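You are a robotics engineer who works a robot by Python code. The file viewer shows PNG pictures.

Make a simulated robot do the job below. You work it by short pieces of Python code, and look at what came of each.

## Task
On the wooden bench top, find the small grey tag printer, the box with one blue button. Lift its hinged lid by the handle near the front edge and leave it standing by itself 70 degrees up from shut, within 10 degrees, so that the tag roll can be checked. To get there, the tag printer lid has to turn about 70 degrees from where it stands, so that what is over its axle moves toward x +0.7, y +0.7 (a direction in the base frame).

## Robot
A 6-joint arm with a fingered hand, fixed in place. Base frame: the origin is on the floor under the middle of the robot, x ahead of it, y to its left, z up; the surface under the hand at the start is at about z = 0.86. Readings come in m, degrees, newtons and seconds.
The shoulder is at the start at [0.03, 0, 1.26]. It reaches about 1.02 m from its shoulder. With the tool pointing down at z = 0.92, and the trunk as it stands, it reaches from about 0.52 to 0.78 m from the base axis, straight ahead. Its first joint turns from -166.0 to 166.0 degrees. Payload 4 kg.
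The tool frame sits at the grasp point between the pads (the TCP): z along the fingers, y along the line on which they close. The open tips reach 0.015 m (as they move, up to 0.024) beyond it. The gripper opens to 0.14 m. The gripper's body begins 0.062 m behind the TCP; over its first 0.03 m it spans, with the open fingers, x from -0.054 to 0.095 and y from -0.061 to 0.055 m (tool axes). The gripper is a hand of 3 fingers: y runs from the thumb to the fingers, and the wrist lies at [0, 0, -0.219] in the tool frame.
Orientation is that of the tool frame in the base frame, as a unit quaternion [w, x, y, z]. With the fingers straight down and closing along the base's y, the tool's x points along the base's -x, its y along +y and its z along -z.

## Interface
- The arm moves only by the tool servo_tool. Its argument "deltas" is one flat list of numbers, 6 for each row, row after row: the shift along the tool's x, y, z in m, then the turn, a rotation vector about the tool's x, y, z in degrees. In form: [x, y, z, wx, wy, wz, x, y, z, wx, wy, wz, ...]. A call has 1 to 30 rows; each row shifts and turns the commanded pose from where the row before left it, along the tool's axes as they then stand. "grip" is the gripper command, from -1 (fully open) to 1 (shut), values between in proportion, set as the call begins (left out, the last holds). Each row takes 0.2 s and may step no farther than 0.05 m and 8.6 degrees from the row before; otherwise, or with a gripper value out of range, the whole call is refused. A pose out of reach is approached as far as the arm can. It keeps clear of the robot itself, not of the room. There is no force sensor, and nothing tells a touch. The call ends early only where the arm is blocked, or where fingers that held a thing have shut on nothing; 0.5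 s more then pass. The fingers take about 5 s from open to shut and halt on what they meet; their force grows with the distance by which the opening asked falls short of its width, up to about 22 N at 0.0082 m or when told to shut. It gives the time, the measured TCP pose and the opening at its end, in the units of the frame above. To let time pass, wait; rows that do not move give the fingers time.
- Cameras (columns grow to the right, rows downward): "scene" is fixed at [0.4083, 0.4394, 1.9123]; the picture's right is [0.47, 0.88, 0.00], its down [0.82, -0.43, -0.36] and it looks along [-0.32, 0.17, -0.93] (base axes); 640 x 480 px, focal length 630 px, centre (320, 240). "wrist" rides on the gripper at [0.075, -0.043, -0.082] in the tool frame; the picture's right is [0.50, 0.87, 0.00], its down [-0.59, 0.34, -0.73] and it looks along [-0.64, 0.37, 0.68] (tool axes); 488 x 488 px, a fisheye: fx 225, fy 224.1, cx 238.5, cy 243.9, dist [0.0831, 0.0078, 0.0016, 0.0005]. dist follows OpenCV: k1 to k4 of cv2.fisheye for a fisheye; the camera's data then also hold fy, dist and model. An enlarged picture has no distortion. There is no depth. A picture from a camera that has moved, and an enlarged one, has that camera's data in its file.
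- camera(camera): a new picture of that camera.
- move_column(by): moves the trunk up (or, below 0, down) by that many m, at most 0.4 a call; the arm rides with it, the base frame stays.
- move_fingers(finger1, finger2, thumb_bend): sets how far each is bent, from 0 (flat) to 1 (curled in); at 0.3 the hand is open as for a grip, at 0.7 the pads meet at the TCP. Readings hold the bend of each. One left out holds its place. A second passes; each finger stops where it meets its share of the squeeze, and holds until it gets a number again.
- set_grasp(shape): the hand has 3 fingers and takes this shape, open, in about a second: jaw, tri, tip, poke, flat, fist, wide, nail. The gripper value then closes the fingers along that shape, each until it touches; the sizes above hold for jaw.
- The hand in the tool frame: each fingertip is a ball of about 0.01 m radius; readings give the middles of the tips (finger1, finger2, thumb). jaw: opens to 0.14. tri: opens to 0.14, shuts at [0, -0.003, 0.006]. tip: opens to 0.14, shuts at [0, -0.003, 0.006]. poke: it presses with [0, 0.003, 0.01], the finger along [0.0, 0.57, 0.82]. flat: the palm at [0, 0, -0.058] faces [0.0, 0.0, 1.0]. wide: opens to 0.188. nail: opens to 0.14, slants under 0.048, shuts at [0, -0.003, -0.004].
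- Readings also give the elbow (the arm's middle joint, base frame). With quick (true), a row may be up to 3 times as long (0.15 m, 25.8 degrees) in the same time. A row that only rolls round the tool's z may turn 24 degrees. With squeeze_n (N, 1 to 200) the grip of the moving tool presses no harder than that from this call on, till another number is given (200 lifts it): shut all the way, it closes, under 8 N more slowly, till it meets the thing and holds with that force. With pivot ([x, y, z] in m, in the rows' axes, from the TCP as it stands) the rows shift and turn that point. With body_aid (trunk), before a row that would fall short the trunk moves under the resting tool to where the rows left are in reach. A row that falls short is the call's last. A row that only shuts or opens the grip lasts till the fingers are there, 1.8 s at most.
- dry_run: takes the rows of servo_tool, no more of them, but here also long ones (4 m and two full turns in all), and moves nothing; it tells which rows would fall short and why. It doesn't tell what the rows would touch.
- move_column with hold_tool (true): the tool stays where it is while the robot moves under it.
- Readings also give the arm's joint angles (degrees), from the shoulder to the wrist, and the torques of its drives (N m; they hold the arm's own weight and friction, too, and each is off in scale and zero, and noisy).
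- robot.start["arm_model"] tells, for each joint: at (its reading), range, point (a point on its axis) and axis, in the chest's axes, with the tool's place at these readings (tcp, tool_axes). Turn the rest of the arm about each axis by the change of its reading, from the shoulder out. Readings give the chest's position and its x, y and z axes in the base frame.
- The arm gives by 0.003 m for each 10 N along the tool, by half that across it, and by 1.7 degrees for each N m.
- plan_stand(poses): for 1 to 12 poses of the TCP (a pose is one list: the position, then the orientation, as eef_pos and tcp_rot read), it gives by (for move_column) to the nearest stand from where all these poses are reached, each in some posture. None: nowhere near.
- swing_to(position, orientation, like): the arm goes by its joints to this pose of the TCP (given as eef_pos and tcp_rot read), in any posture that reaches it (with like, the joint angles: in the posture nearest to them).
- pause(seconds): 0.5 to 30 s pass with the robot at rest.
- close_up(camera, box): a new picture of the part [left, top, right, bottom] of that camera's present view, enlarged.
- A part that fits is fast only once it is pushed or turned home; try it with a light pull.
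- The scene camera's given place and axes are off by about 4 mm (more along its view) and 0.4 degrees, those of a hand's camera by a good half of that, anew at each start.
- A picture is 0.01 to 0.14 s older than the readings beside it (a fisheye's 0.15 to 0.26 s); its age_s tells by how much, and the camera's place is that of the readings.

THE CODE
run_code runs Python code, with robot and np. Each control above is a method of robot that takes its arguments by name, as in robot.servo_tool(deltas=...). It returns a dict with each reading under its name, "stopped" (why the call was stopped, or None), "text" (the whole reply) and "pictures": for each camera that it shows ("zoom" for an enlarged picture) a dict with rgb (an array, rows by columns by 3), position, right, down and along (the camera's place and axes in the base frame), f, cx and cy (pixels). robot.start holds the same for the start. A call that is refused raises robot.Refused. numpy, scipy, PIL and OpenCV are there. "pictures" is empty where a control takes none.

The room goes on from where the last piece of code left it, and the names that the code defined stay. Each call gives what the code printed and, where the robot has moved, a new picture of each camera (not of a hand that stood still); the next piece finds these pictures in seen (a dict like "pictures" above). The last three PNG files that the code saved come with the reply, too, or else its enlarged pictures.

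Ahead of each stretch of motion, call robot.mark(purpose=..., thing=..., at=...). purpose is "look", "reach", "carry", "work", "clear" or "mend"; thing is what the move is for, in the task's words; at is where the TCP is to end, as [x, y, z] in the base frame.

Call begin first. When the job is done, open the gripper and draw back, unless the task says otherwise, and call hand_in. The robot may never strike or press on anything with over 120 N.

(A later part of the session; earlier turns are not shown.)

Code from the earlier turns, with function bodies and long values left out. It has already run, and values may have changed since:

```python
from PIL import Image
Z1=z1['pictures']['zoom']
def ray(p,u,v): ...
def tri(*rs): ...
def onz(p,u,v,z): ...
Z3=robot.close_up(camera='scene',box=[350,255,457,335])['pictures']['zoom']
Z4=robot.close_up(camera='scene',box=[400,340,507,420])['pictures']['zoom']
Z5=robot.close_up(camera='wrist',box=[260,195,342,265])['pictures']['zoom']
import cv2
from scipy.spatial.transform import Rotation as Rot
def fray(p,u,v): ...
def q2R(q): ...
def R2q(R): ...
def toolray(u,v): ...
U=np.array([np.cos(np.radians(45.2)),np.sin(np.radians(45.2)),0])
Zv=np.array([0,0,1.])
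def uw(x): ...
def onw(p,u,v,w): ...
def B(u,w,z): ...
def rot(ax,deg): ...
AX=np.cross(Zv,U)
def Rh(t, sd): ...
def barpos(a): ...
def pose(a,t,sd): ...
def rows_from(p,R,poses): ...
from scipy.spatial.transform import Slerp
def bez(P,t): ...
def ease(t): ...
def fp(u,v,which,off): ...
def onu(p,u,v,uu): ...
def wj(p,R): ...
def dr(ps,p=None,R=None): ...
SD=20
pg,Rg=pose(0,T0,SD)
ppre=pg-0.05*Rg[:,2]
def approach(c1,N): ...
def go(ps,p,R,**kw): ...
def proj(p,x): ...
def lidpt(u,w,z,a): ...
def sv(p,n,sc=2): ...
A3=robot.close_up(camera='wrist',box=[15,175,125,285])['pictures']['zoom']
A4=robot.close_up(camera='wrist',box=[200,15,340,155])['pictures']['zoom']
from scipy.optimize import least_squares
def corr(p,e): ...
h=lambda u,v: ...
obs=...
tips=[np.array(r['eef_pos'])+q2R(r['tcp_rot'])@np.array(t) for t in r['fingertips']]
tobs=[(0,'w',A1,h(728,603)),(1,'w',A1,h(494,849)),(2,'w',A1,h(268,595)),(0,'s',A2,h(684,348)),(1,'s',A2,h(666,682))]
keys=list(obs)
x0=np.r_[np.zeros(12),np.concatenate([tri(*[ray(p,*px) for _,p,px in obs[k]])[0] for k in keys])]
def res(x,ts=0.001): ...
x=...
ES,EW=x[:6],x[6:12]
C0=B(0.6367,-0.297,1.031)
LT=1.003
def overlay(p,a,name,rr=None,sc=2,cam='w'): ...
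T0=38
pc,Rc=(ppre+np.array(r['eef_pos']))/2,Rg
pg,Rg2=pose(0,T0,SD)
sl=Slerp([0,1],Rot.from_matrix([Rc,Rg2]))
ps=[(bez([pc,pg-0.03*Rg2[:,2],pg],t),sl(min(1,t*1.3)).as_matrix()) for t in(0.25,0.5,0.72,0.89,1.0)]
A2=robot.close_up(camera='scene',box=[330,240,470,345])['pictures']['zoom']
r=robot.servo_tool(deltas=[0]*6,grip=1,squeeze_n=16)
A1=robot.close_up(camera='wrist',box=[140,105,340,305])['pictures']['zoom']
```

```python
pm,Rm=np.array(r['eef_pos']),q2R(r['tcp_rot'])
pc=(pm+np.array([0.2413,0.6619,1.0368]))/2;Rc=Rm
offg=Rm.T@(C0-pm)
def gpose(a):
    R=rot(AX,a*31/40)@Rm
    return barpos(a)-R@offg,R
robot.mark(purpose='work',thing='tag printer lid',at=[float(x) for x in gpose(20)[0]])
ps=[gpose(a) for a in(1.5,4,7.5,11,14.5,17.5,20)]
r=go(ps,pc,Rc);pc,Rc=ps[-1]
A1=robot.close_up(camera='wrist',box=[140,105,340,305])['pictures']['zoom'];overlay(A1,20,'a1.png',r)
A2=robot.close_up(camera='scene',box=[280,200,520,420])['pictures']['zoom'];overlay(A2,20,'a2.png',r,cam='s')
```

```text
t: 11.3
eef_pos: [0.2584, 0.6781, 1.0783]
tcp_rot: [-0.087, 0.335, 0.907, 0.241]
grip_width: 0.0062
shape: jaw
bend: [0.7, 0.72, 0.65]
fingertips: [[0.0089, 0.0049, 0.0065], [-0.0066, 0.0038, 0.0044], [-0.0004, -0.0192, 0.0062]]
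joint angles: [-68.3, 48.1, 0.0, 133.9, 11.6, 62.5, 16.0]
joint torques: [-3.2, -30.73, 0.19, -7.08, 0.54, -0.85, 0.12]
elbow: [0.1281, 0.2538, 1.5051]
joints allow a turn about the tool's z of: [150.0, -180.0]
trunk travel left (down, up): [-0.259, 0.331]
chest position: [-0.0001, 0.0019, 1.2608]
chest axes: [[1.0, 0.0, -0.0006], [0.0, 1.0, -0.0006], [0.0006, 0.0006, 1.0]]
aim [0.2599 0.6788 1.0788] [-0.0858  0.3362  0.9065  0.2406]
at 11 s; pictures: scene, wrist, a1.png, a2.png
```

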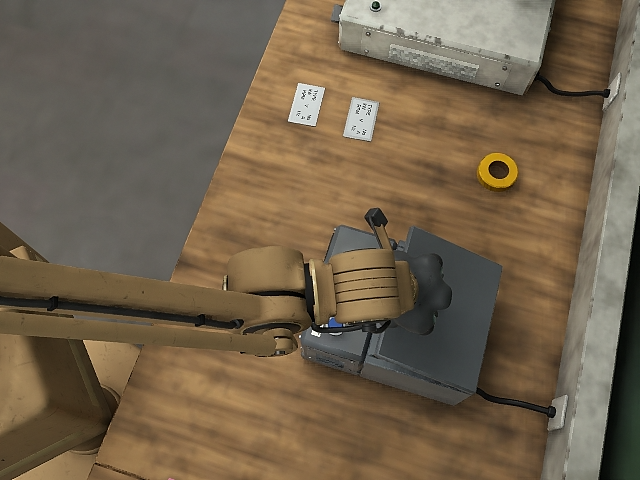

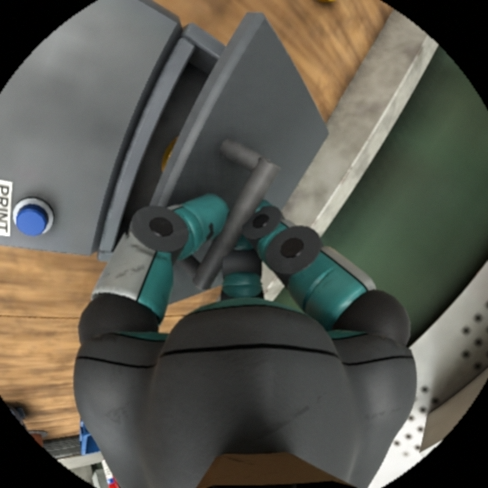

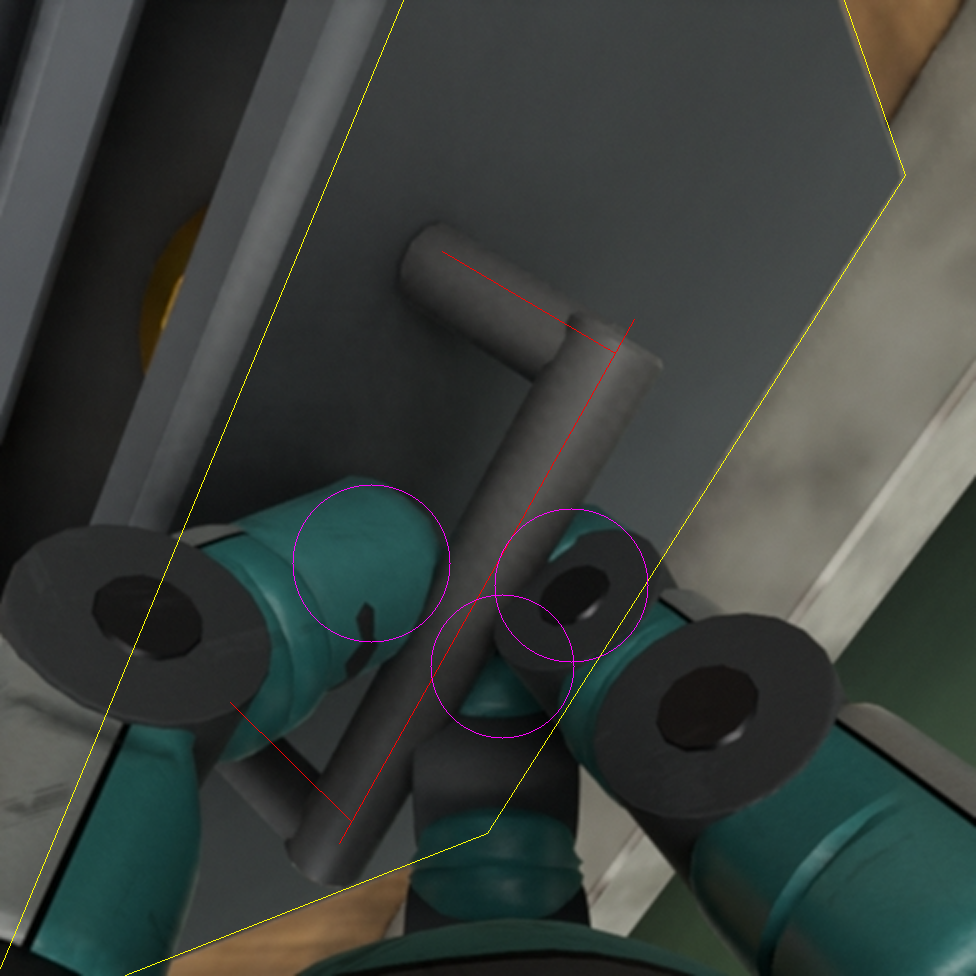

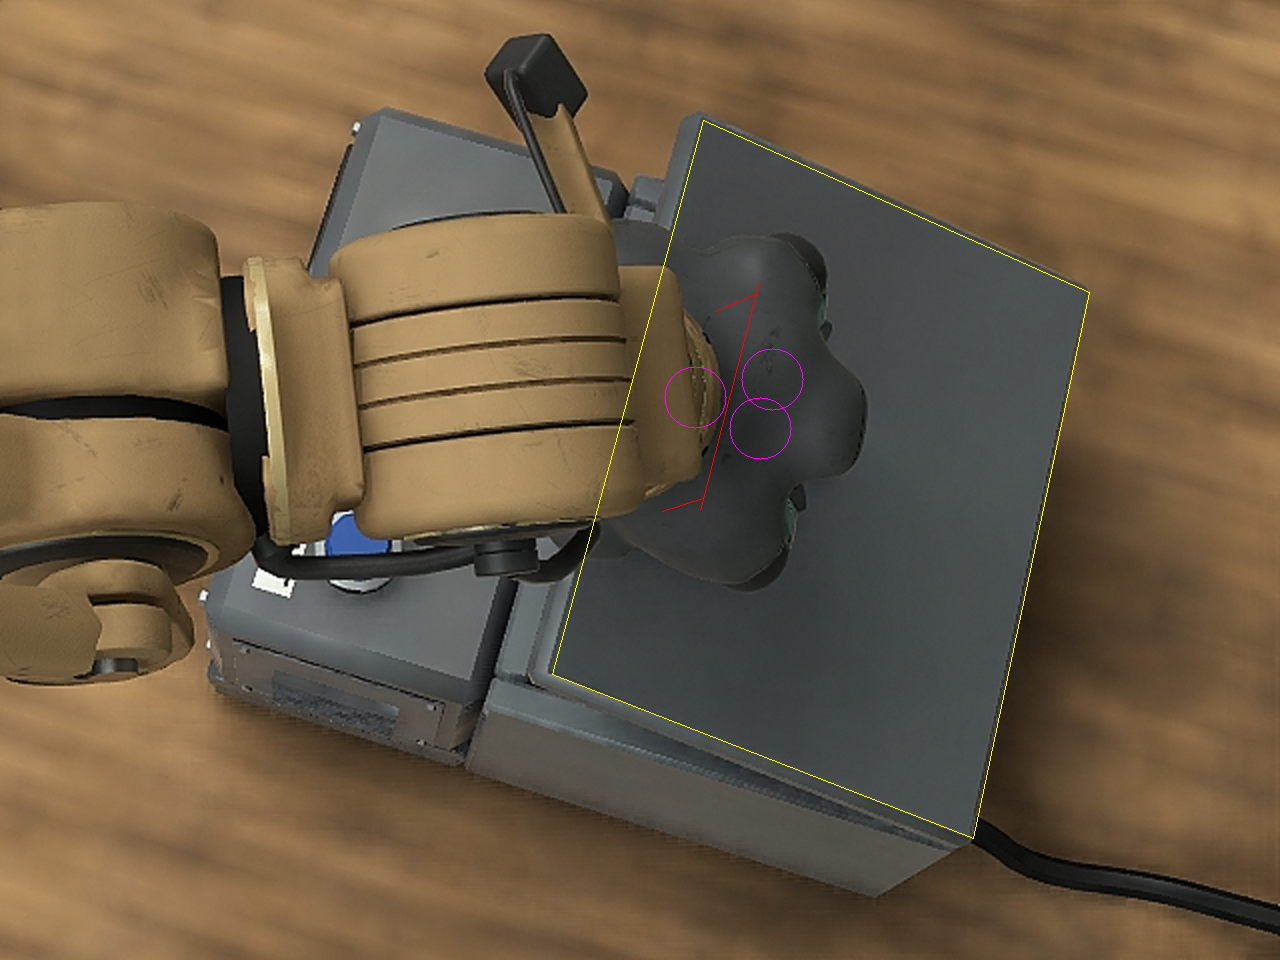

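```python
H=B(0.7725,-0.297,0.997)
def gpose(a):
    R=rot(AX,15.5+(a-20)*16/23)@Rm
    return barpos(a)-R@offg,R
robot.mark(purpose='work',thing='tag printer lid',at=[float(x) for x in gpose(43)[0]])
ps=[gpose(a) for a in(22,25,29,33,37,40.5,43)]
r=go(ps,pc,Rc);pc,Rc=ps[-1]
A1=robot.close_up(camera='wrist',box=[110,75,340,305])['pictures']['zoom'];overlay(A1,43,'a1.png',r)
A2=robot.close_up(camera='scene',box=[280,200,520,420])['pictures']['zoom'];overlay(A2,43,'a2.png',r,cam='s')
```

```text
t: 13.2
eef_pos: [0.2851, 0.707, 1.1151]
tcp_rot: [-0.138, 0.363, 0.914, 0.116]
grip_width: 0.0081
shape: jaw
bend: [0.69, 0.71, 0.65]
fingertips: [[0.0089, 0.0049, 0.0065], [-0.0066, 0.0038, 0.0044], [-0.0004, -0.0192, 0.0062]]
joint angles: [-65.4, 55.2, 0.0, 116.0, 16.9, 77.6, 16.8]
joint torques: [-3.62, -35.97, 0.22, -9.68, 1.25, -0.07, 0.08]
elbow: [0.1572, 0.2738, 1.4686]
joints allow a turn about the tool's z of: [150.0, -190.0]
trunk travel left (down, up): [-0.259, 0.331]
chest position: [0.0009, 0.0021, 1.2599]
chest axes: [[1.0, -0.0001, -0.0009], [0.0001, 1.0, -0.0013], [0.0009, 0.0013, 1.0]]
aim [0.2877 0.7068 1.116 ] [-0.1406  0.365   0.913   0.1158]
at 13 s; pictures: scene, wrist, a1.png, a2.png
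```

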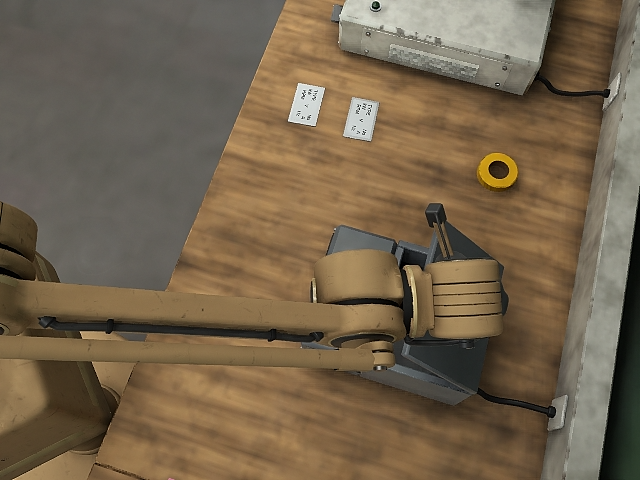

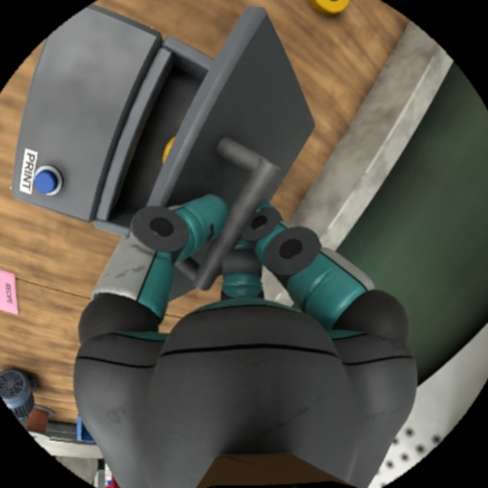

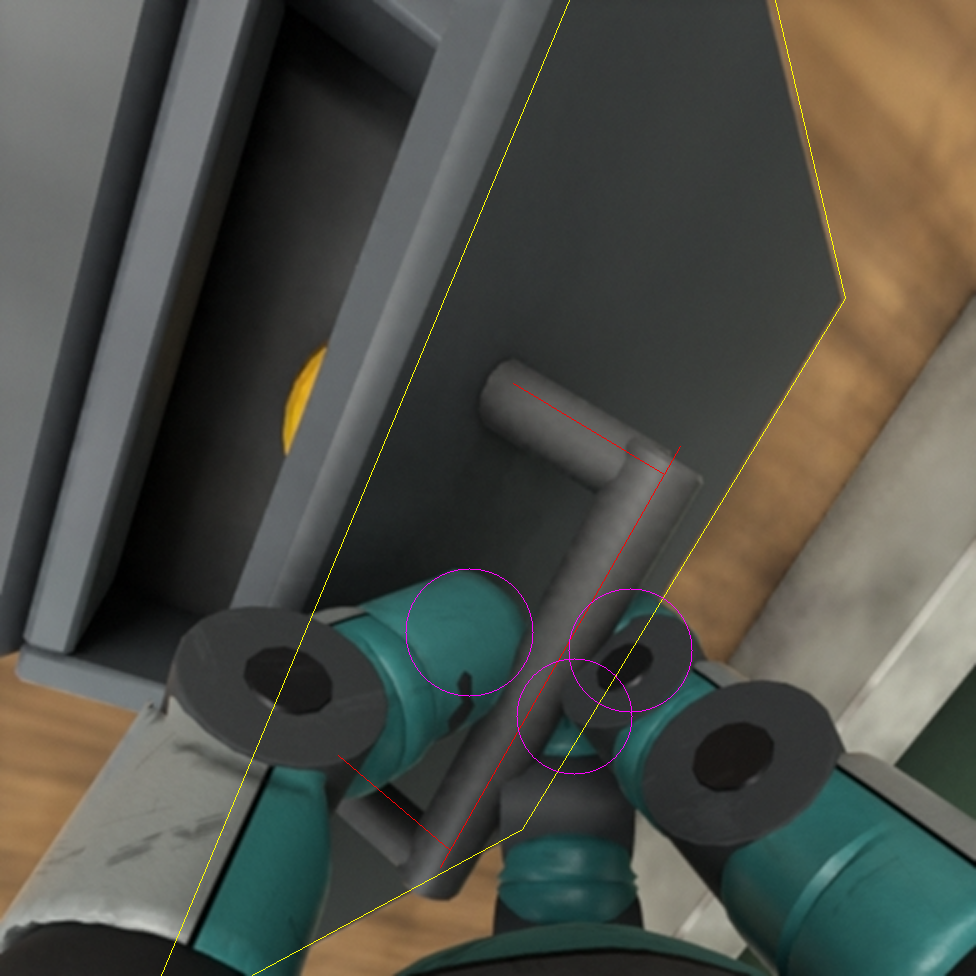

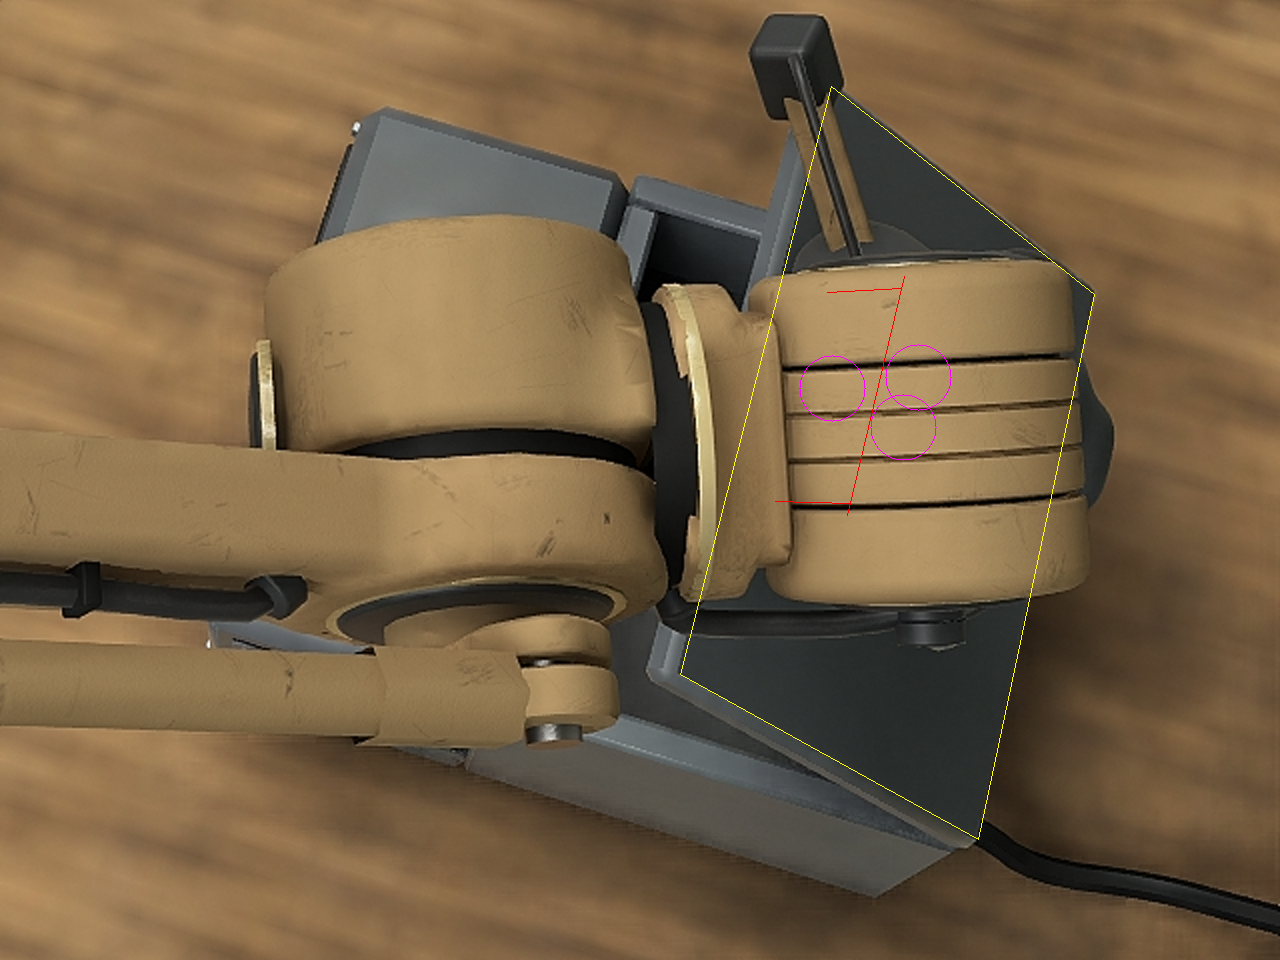

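```python
pm2,Rm2=np.array(r['eef_pos']),q2R(r['tcp_rot'])
def inlid(x,a):
    v=rot(AX,-a)@(x-barpos(a));return uw(v)
a0=42.6
th0=inlid(pm2+Rm2@np.array(r['fingertips'][2]),a0);print('thumb in lid frame',th0)
th1=np.array([-0.0085,th0[1],-0.0135])
def tpose(a,th,rt,t):
    R=rot(AX,38-t)@Rm
    return barpos(a)+rot(AX,a)@B(*th)-R@np.array([0,-rt,0.0058]),R
ps=[]
for i,a in enumerate([44,45.5,47,48.7,50.5,52.5,54.5,56.5,58]):
    tt=0.2*(i+1);rt=float(np.clip(0.0192+0.027*(tt-0.17),0.0192,0.055))
    f=np.clip((i)/6,0,1)
    ps.append(tpose(a,th0+(th1-th0)*f,rt,6.5+(a-a0)/27.4*2))
fin=[tpose(a,th1,0.055,6.5+(a-a0)/27.4*2) for a in(62,66,70,72)]
for p,R in ps+fin: print(p,wj(p,R))
pc=(pc+pm2)/2
print(dr(ps+fin,pc,Rc))
robot.mark(purpose='work',thing='tag printer lid',at=[float(x) for x in ps[-1][0]])
r=go(ps,pc,Rc,grip=-0.286);pc,Rc=ps[-1]
A1=robot.close_up(camera='wrist',box=[50,60,300,310])['pictures']['zoom'];overlay(A1,58,'a1.png',r)
A2=robot.close_up(camera='scene',box=[300,200,540,420])['pictures']['zoom'];overlay(A2,58,'a2.png',r,cam='s')
print(inlid(np.array(r['eef_pos'])+q2R(r['tcp_rot'])@np.array(r['fingertips'][2]),58))
```

```text
thumb in lid frame [-0.0037 -0.0005 -0.0128]
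[0.2879 0.7093 1.1168] [-65.238  55.795 115.193  17.111  77.604  16.933   0.705]
[0.2933 0.7148 1.1201] [-65.038  56.698 113.683  17.122  77.565  16.707   0.712]
[0.2987 0.7203 1.1234] [-64.839  57.673 112.114  17.134  77.525  16.481   0.719]
[0.3045 0.7261 1.127 ] [-64.633  58.775 110.382  17.144  77.474  16.244   0.726]
[0.3106 0.7322 1.1306] [-64.423  60.008 108.511  17.153  77.417  16.001   0.734]
[0.317  0.7387 1.1345] [-64.206  61.436 106.418  17.161  77.349  15.747   0.742]
[0.3235 0.7452 1.1383] [-63.99   63.044 104.164  17.169  77.281  15.493   0.75 ]
[0.3285 0.7503 1.141 ] [-63.83   64.392 102.353  17.166  77.196  15.295   0.756]
[0.3309 0.7527 1.1427] [-63.756  65.042 101.416  17.154  77.119  15.191   0.759]
[0.3375 0.7594 1.1468] [-63.558  67.038  98.728  17.124  76.912  14.913   0.767]
[0.3443 0.7662 1.1502] [-63.358  69.538  95.631  17.097  76.706  14.633   0.775]
[0.3512 0.7732 1.1529] [-63.159  72.897  91.738  17.071  76.5    14.353   0.784]
[0.3547 0.7767 1.154 ] [-63.059  75.258  89.104  17.059  76.396  14.213   0.788]
every row is in reach
t: 15.5
eef_pos: [0.3298, 0.7512, 1.1463]
tcp_rot: [-0.138, 0.361, 0.914, 0.124]
grip_width: 0.0943
shape: jaw
bend: [0.44, 0.44, 0.42]
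fingertips: [[0.0472, 0.0277, 0.0062], [-0.0483, 0.0279, 0.0057], [-0.0002, -0.0606, 0.0044]]
joint angles: [-63.7, 64.4, 0.0, 101.6, 17.3, 77.2, 14.8]
joint torques: [0.48, -34.18, 0.05, -8.29, 0.17, -1.14, 0.02]
elbow: [0.1741, 0.2912, 1.4176]
joints allow a turn about the tool's z of: [150.0, -180.0]
trunk travel left (down, up): [-0.259, 0.331]
chest position: [0.0, -0.0004, 1.2596]
chest axes: [[1.0, 0.0, 0.0001], [0.0, 1.0, 0.0002], [-0.0001, -0.0002, 1.0]]
aim [0.3309 0.7527 1.1427] [-0.1368  0.3632  0.9131  0.1247]
[-0.0161  0.0008 -0.0177]
at 16 s; pictures: scene, wrist, a1.png, a2.png
```

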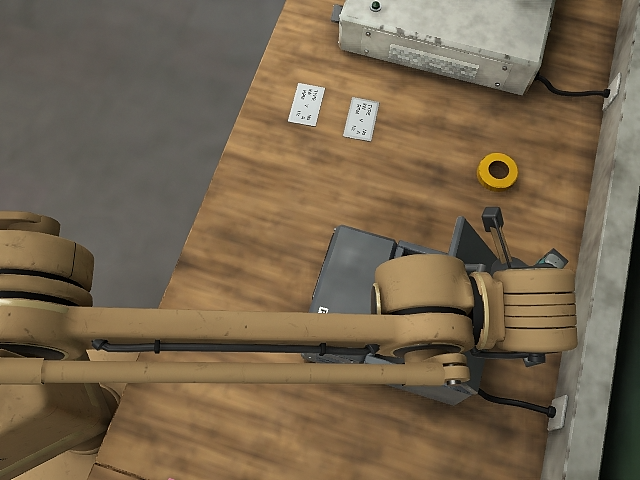

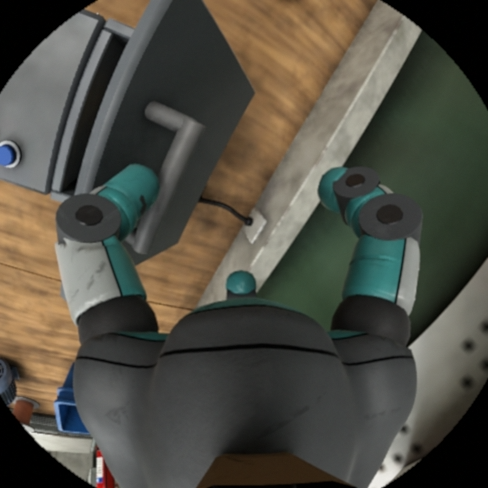

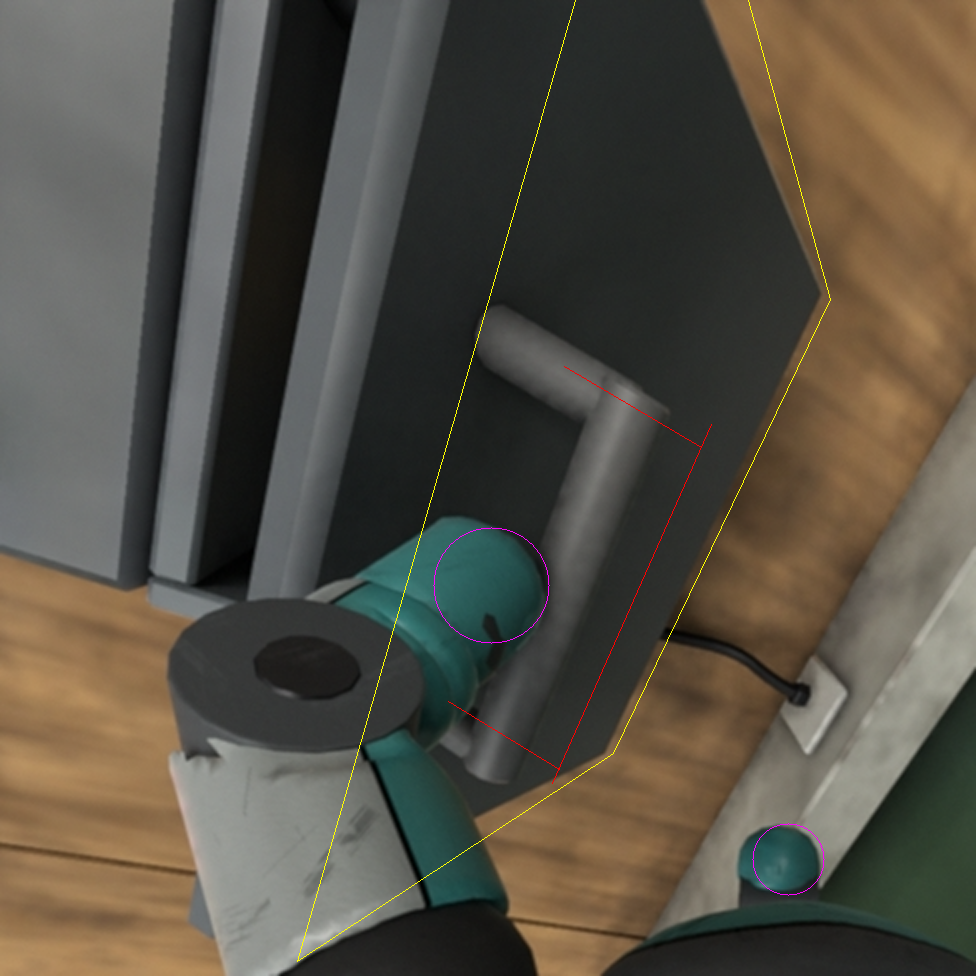

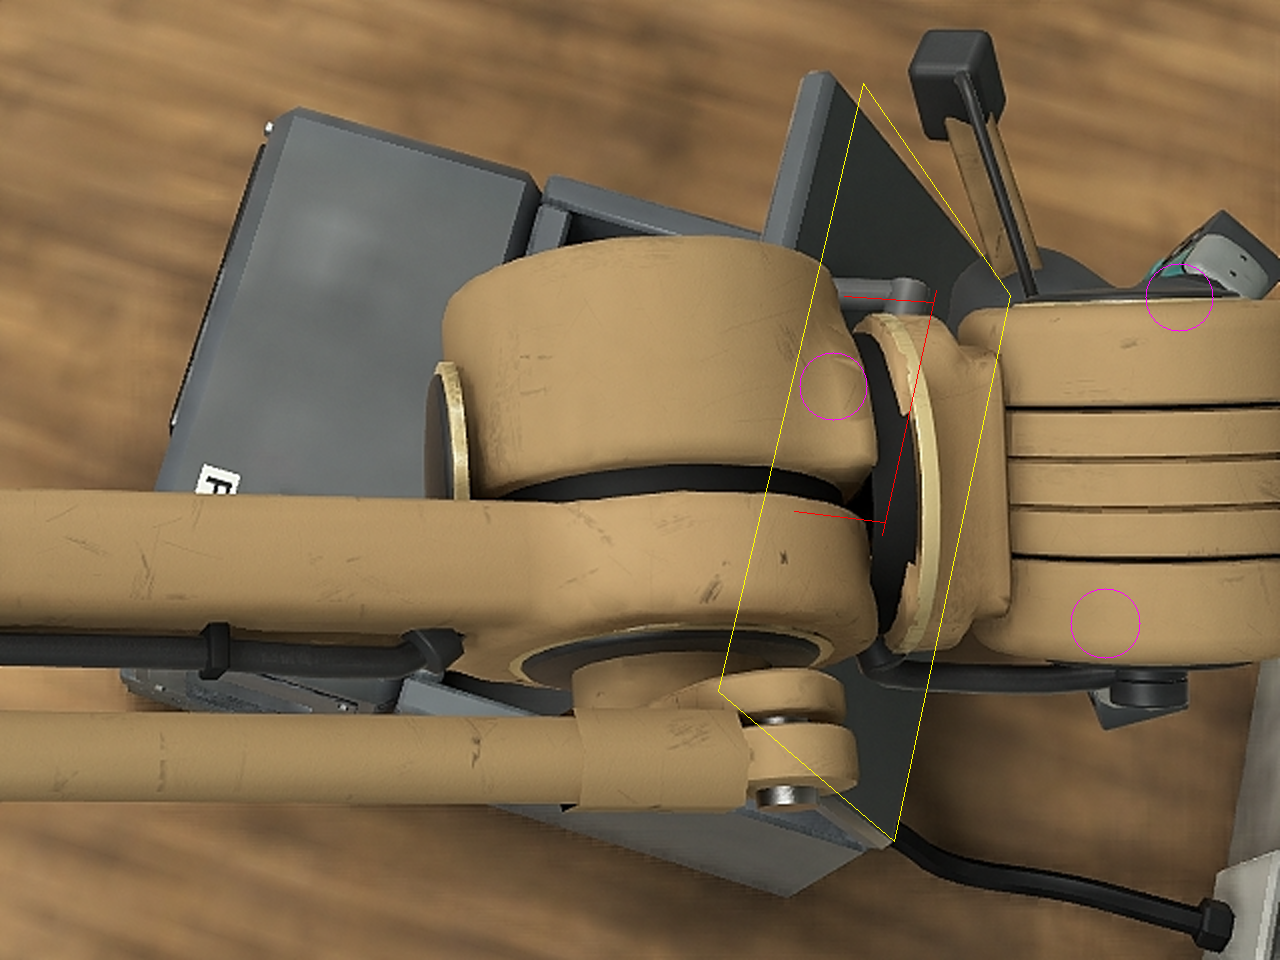

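```python
from scipy.optimize import minimize_scalar
def fita(items):
    for nm,p,e,pt,px in items:
        f=lambda a:np.linalg.norm(proj(corr(p,e),lidpt(*pt,a))[0]-np.array(px))
        m=minimize_scalar(f,bounds=(30,100),method='bounded');print(nm,round(m.x,2),round(m.fun,2))
fita([('FL scene',A2,ES,(0.615,-0.3935,LT),h(832,82)),('barL wrist',A1,EW,(0.6367,-0.336,1.031),h(640,392)),('barR wrist',A1,EW,(0.6367,-0.258,1.031),h(491,773))])
pm3,Rm3=np.array(r['eef_pos']),q2R(r['tcp_rot']);tt3=np.array(r['fingertips'][2])
for a in(53,53.5,54): print(a,inlid(pm3+Rm3@tt3,a))
```

```text
FL scene 54.32 0.17
barL wrist 52.92 4.56
barR wrist 53.0 8.26
53 [-0.0141  0.0008 -0.0045]
53.5 [-0.0143  0.0008 -0.0058]
54 [-0.0146  0.0008 -0.0072]
at 16 s; pictures: none, as the robot has not moved
```

```python
def tpose2(a,phi,rho=0.016):
    R=rot(AX,-(a-54)/16*2.3)@Rm3
    th=np.array([-rho*np.cos(np.radians(phi)),0.0008,-rho*np.sin(np.radians(phi))])
    return barpos(a)+rot(AX,a)@B(*th)-R@tt3,R
ps=[tpose2(54,46,0.0165),tpose2(54.8,62)]+[tpose2(a,64) for a in(57,60,63,66,68.5,70.3)]
for p,R in ps: print(p,wj(p,R))
robot.mark(purpose='work',thing='tag printer lid',at=[float(x) for x in ps[-1][0]])
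r=go(ps,pm3,Rm3);pc,Rc=ps[-1]
A1=robot.close_up(camera='wrist',box=[50,60,300,310])['pictures']['zoom'];overlay(A1,70,'a1.png',r)
A2=robot.close_up(camera='scene',box=[300,200,540,420])['pictures']['zoom'];overlay(A2,70,'a2.png',r,cam='s')
print(inlid(np.array(r['eef_pos'])+q2R(r['tcp_rot'])@np.array(r['fingertips'][2]),70))
```

```text
[0.3284 0.7498 1.141 ] [-63.782  64.31  102.454  17.305  77.243  14.937   0.756]
[0.33   0.7514 1.1375] [-63.737  64.945 102.432  17.285  77.153  14.86    0.758]
[0.3335 0.7549 1.1398] [-63.645  65.778 101.231  17.226  76.893  14.679   0.762]
[0.3383 0.7597 1.1432] [-63.52   67.004  99.427  17.147  76.539  14.432   0.767]
[0.3432 0.7647 1.1464] [-63.393  68.446  97.468  17.07   76.185  14.183   0.772]
[0.3482 0.7697 1.1491] [-63.265  70.166  95.284  16.996  75.831  13.933   0.777]
[0.3524 0.774  1.1511] [-63.158  71.9    93.196  16.937  75.535  13.725   0.781]
[0.3555 0.7771 1.1524] [-63.08   73.407  91.446  16.895  75.322  13.574   0.785]
t: 17.8
eef_pos: [0.3547, 0.7753, 1.1515]
tcp_rot: [-0.13, 0.359, 0.913, 0.143]
grip_width: 0.0933
shape: jaw
bend: [0.44, 0.44, 0.43]
fingertips: [[0.0472, 0.0277, 0.0062], [-0.0483, 0.0279, 0.0057], [0.0003, -0.0577, 0.0046]]
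joint angles: [-63.1, 72.3, 0.0, 92.9, 16.8, 75.1, 13.8]
joint torques: [1.97, -36.38, 0.23, -8.37, 0.04, -0.9, 0.0]
elbow: [0.1862, 0.3096, 1.3722]
joints allow a turn about the tool's z of: [150.0, -180.0]
trunk travel left (down, up): [-0.259, 0.331]
chest position: [0.0011, 0.0006, 1.2595]
chest axes: [[1.0, 0.0001, -0.0001], [-0.0001, 1.0, -0.0004], [0.0001, 0.0004, 1.0]]
aim [0.3555 0.7771 1.1524] [-0.13    0.3571  0.9139  0.1424]
[-0.0062  0.0007 -0.0128]
at 18 s; pictures: scene, wrist, a1.png, a2.png
```

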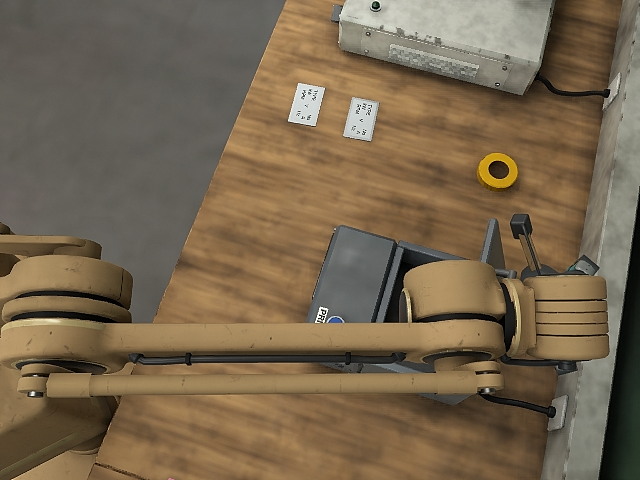

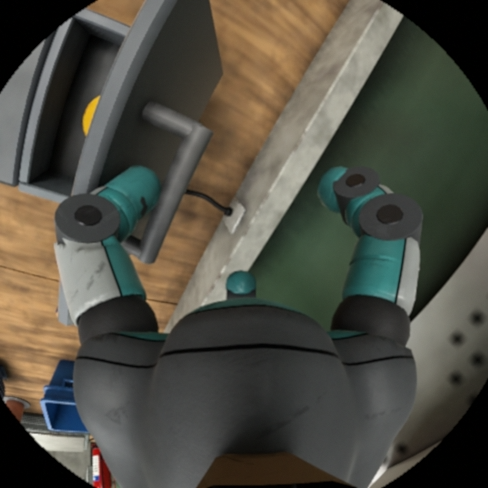

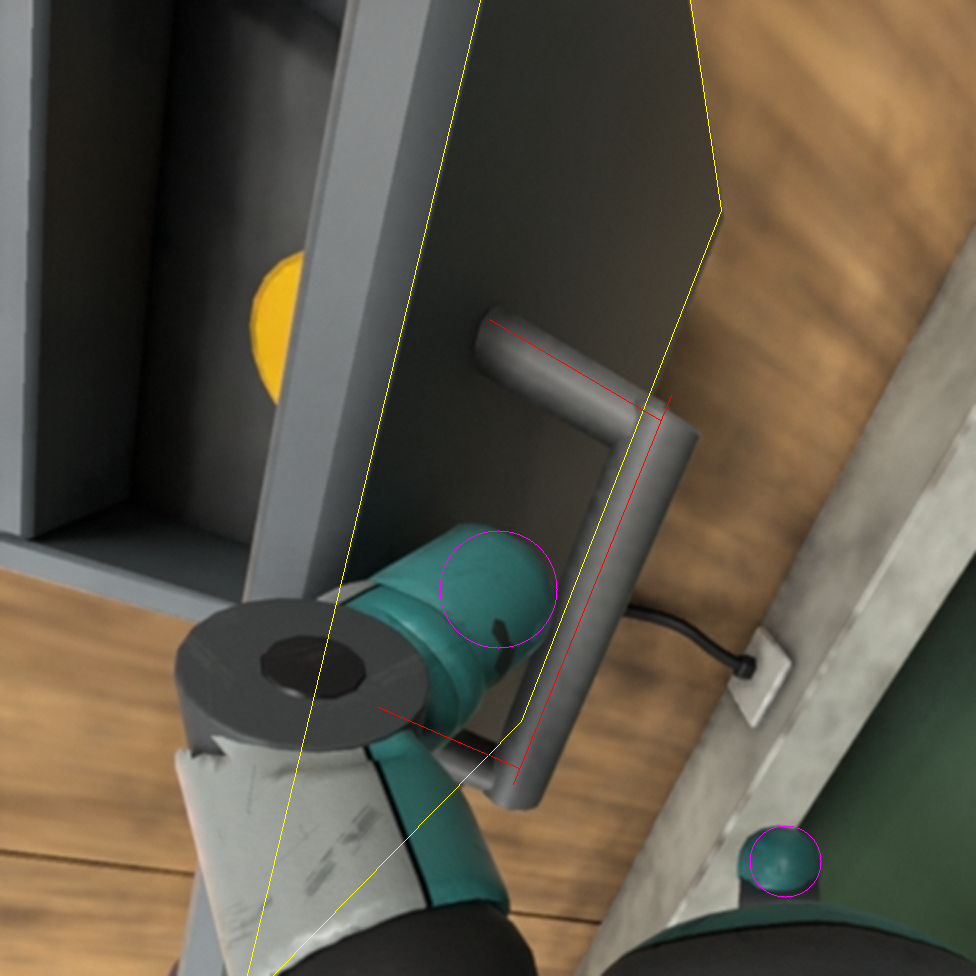

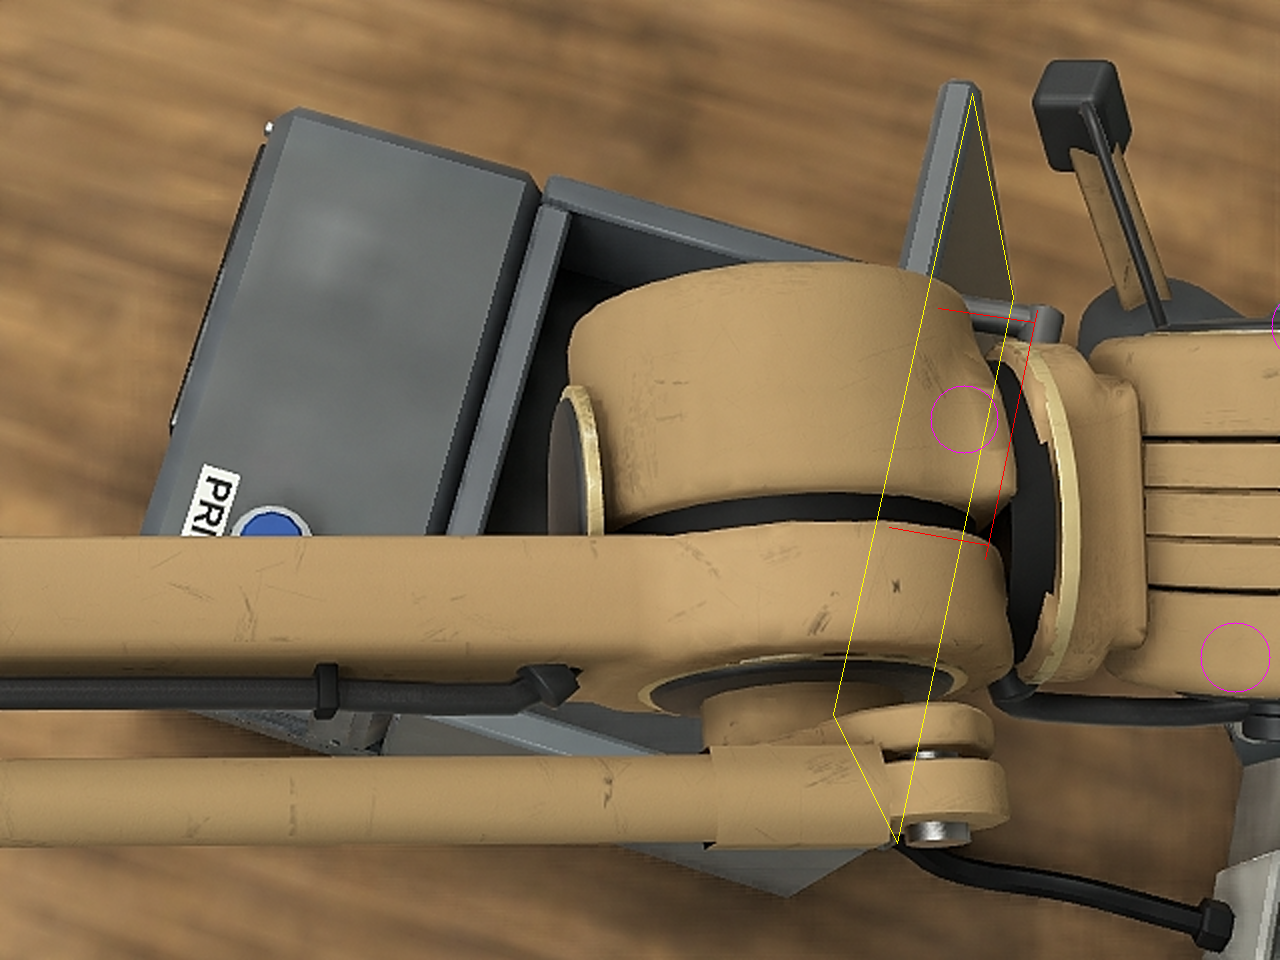

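```python
pm4,Rm4=np.array(r['eef_pos']),q2R(r['tcp_rot'])
e=rot(AX,70)@(-U)
pend=pm4+B(-0.09,0.01,0.125)
robot.mark(purpose='clear',thing='tag printer lid handle',at=[float(x) for x in pend])
r=go([(pm4+0.004*e,Rm4),(pm4+0.008*e,Rm4)],pm4,Rm4)
A1=robot.close_up(camera='wrist',box=[50,60,300,310])['pictures']['zoom'];overlay(A1,70,'a1.png',r)
A2=robot.close_up(camera='scene',box=[300,200,540,420])['pictures']['zoom'];overlay(A2,70,'a2.png',r,cam='s')
print(inlid(np.array(r['eef_pos'])+q2R(r['tcp_rot'])@np.array(r['fingertips'][2]),70.4))
```

```text
t: 18.4
eef_pos: [0.3537, 0.776, 1.1574]
tcp_rot: [-0.13, 0.358, 0.913, 0.145]
grip_width: 0.0925
shape: jaw
bend: [0.44, 0.44, 0.44]
fingertips: [[0.0472, 0.0277, 0.0062], [-0.0483, 0.0279, 0.0057], [-0.0003, -0.0565, 0.0058]]
joint angles: [-63.2, 71.7, 0.0, 92.3, 16.8, 75.0, 13.8]
joint torques: [0.04, -36.5, 0.14, -8.45, 0.25, -0.5, 0.03]
elbow: [0.1858, 0.3113, 1.3752]
joints allow a turn about the tool's z of: [150.0, -180.0]
trunk travel left (down, up): [-0.259, 0.331]
chest position: [0.0012, 0.0006, 1.2595]
chest axes: [[1.0, -0.0002, -0.0001], [0.0002, 1.0, -0.0004], [0.0001, 0.0004, 1.0]]
aim [0.3528 0.7734 1.159 ] [-0.13    0.359   0.9131  0.143 ]
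[-0.0102 -0.0004 -0.0111]
at 18 s; pictures: scene, wrist, a1.png, a2.png
```

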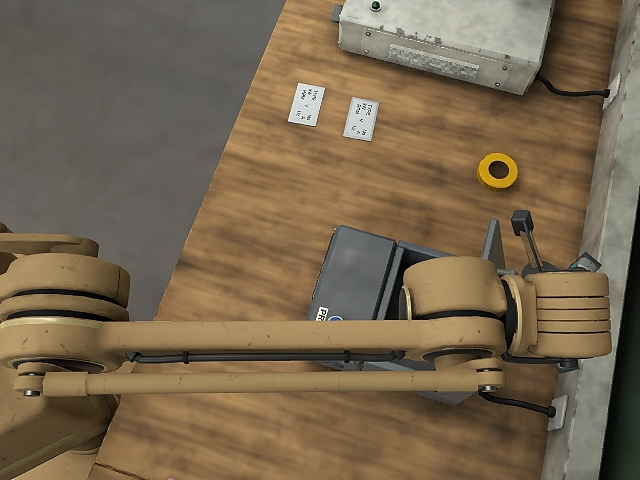

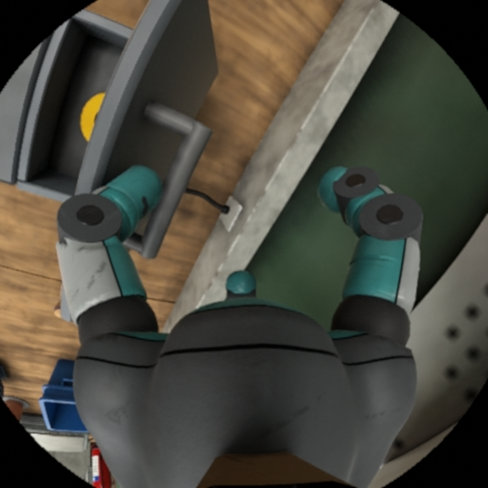

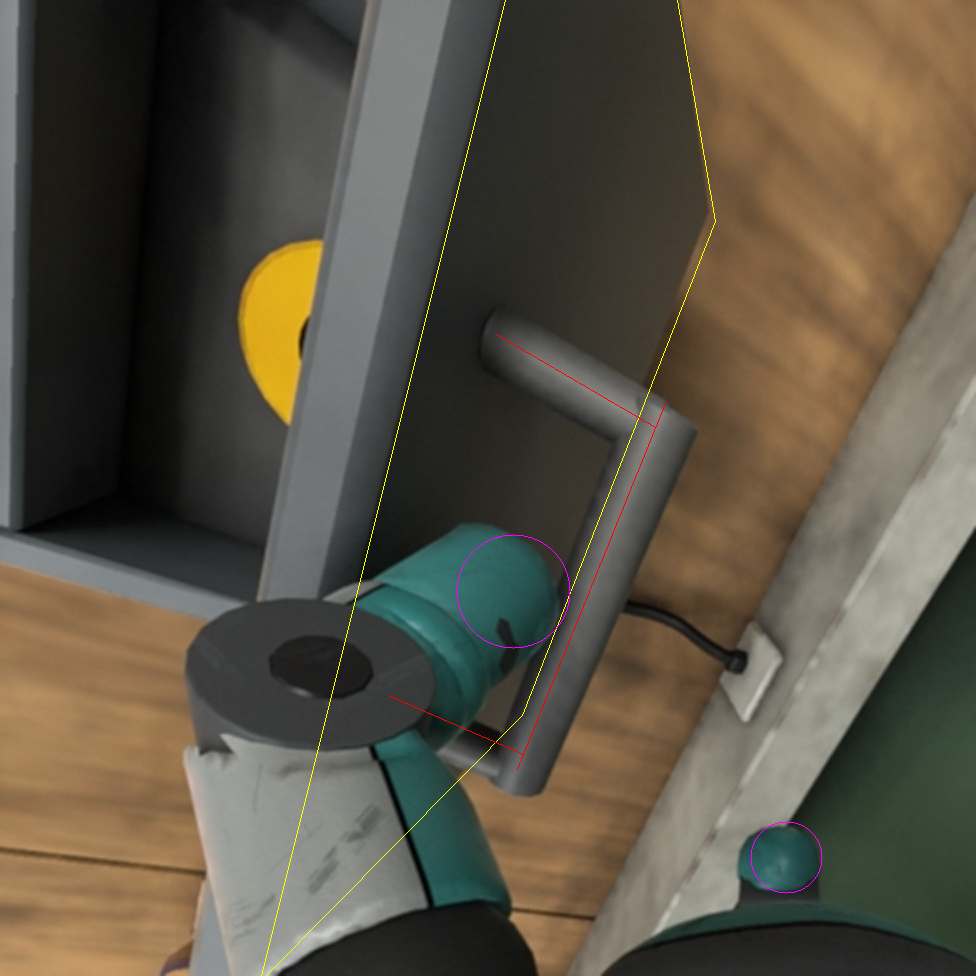

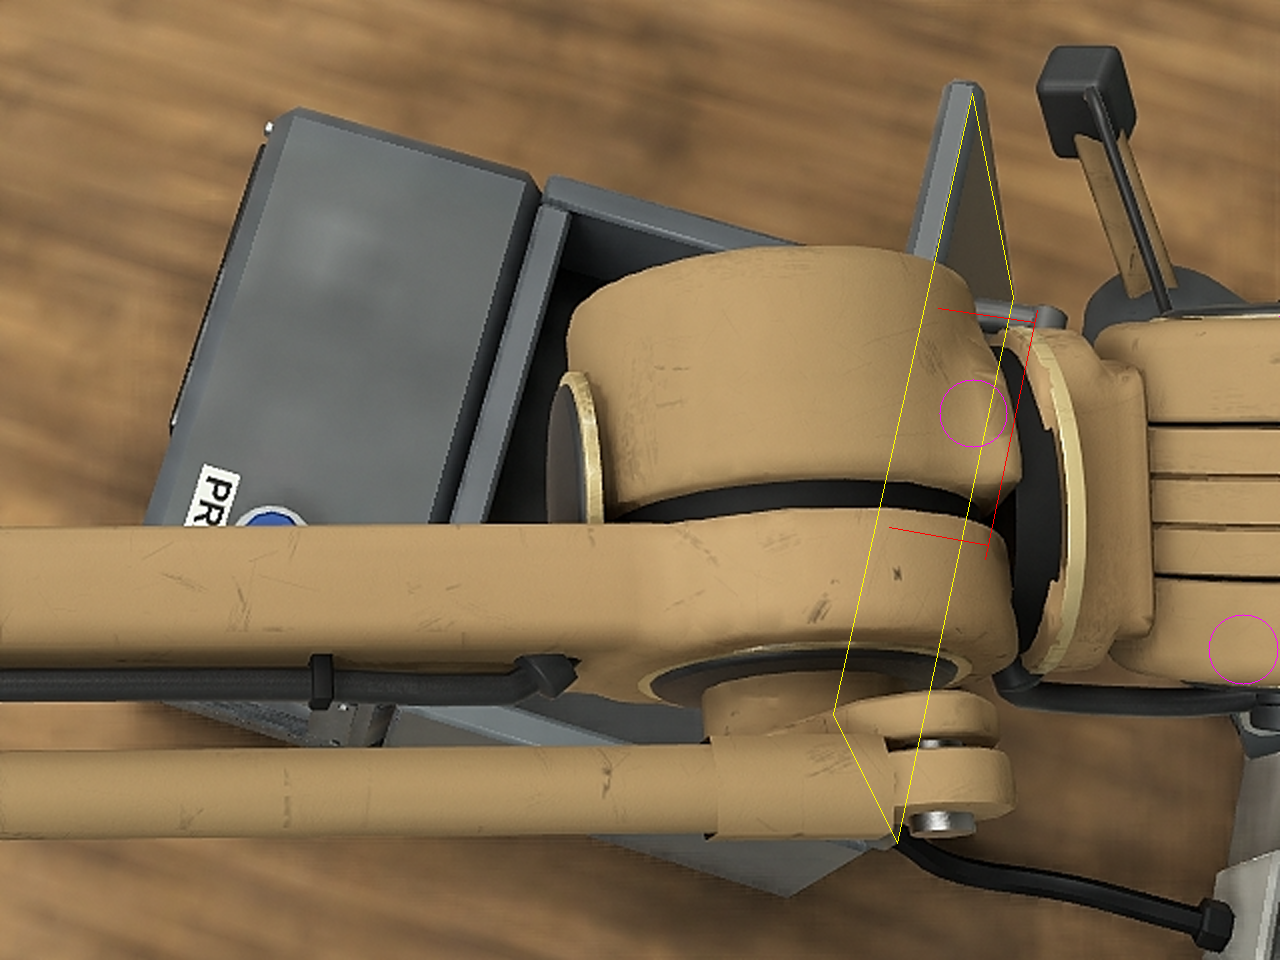

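```python
pm5,Rm5=np.array(r['eef_pos']),q2R(r['tcp_rot'])
n=rot(AX,70)@Zv
robot.mark(purpose='clear',thing='tag printer lid handle',at=[float(x) for x in pend])
ps=[(pm5+d*e-k*n,Rm5) for d,k in[(0.005,0.001),(0.013,0.001),(0.026,0),(0.042,0)]]
r=go(ps,pm5,Rm5);p6=ps[-1][0]
ps=[(bez([p6,p6+0.05*e,pend],t),rot(AX,-5*t)@Rm5) for t in(0.17,0.38,0.6,0.79,0.92,1.0)]
r=go(ps,p6,Rm5,grip=-1)
A1=robot.close_up(camera='wrist',box=[90,40,340,290])['pictures']['zoom'];overlay(A1,71,'a1.png',r)
A2=robot.close_up(camera='scene',box=[300,200,540,420])['pictures']['zoom'];overlay(A2,71,'a2.png',r,cam='s')
```

```text
t: 19.6
eef_pos: [0.3426, 0.7661, 1.1993]
tcp_rot: [-0.13, 0.358, 0.913, 0.146]
grip_width: 0.091
shape: jaw
bend: [0.44, 0.44, 0.44]
fingertips: [[0.0472, 0.0277, 0.0062], [-0.0483, 0.0279, 0.0057], [-0.0003, -0.0565, 0.0058]]
joint angles: [-63.6, 65.5, 0.0, 91.6, 16.6, 74.8, 14.2]
joint torques: [0.36, -35.03, 0.09, -8.27, 0.32, -0.36, 0.02]
elbow: [0.1786, 0.2974, 1.4107]
joints allow a turn about the tool's z of: [150.0, -180.0]
trunk travel left (down, up): [-0.259, 0.331]
chest position: [0.0011, 0.0003, 1.2595]
chest axes: [[1.0, 0.0, -0.0001], [0.0, 1.0, -0.0001], [0.0001, 0.0001, 1.0]]
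aim [0.3436 0.7658 1.1969] [-0.13    0.3581  0.9132  0.145 ]
t: 21.3
eef_pos: [0.2974, 0.7054, 1.2786]
tcp_rot: [-0.113, 0.351, 0.911, 0.183]
grip_width: 0.1391
shape: jaw
bend: [0.3, 0.3, 0.29]
fingertips: [[0.0683, 0.0404, 0.0061], [-0.0693, 0.0399, 0.0062], [-0.0004, -0.0808, 0.0046]]
joint angles: [-65.2, 42.4, 0.0, 98.7, 15.0, 69.9, 14.6]
joint torques: [0.4, -29.29, 0.14, -8.93, 0.25, -0.36, 0.03]
elbow: [0.1296, 0.2219, 1.5286]
joints allow a turn about the tool's z of: [150.0, -180.0]
trunk travel left (down, up): [-0.259, 0.331]
chest position: [0.0012, 0.0005, 1.2595]
chest axes: [[1.0, 0.0, -0.0002], [0.0, 1.0, -0.0003], [0.0002, 0.0003, 1.0]]
aim [0.2984 0.7044 1.2765] [-0.1129  0.3492  0.9118  0.1842]
at 21 s; pictures: scene, wrist, a1.png, a2.png
```

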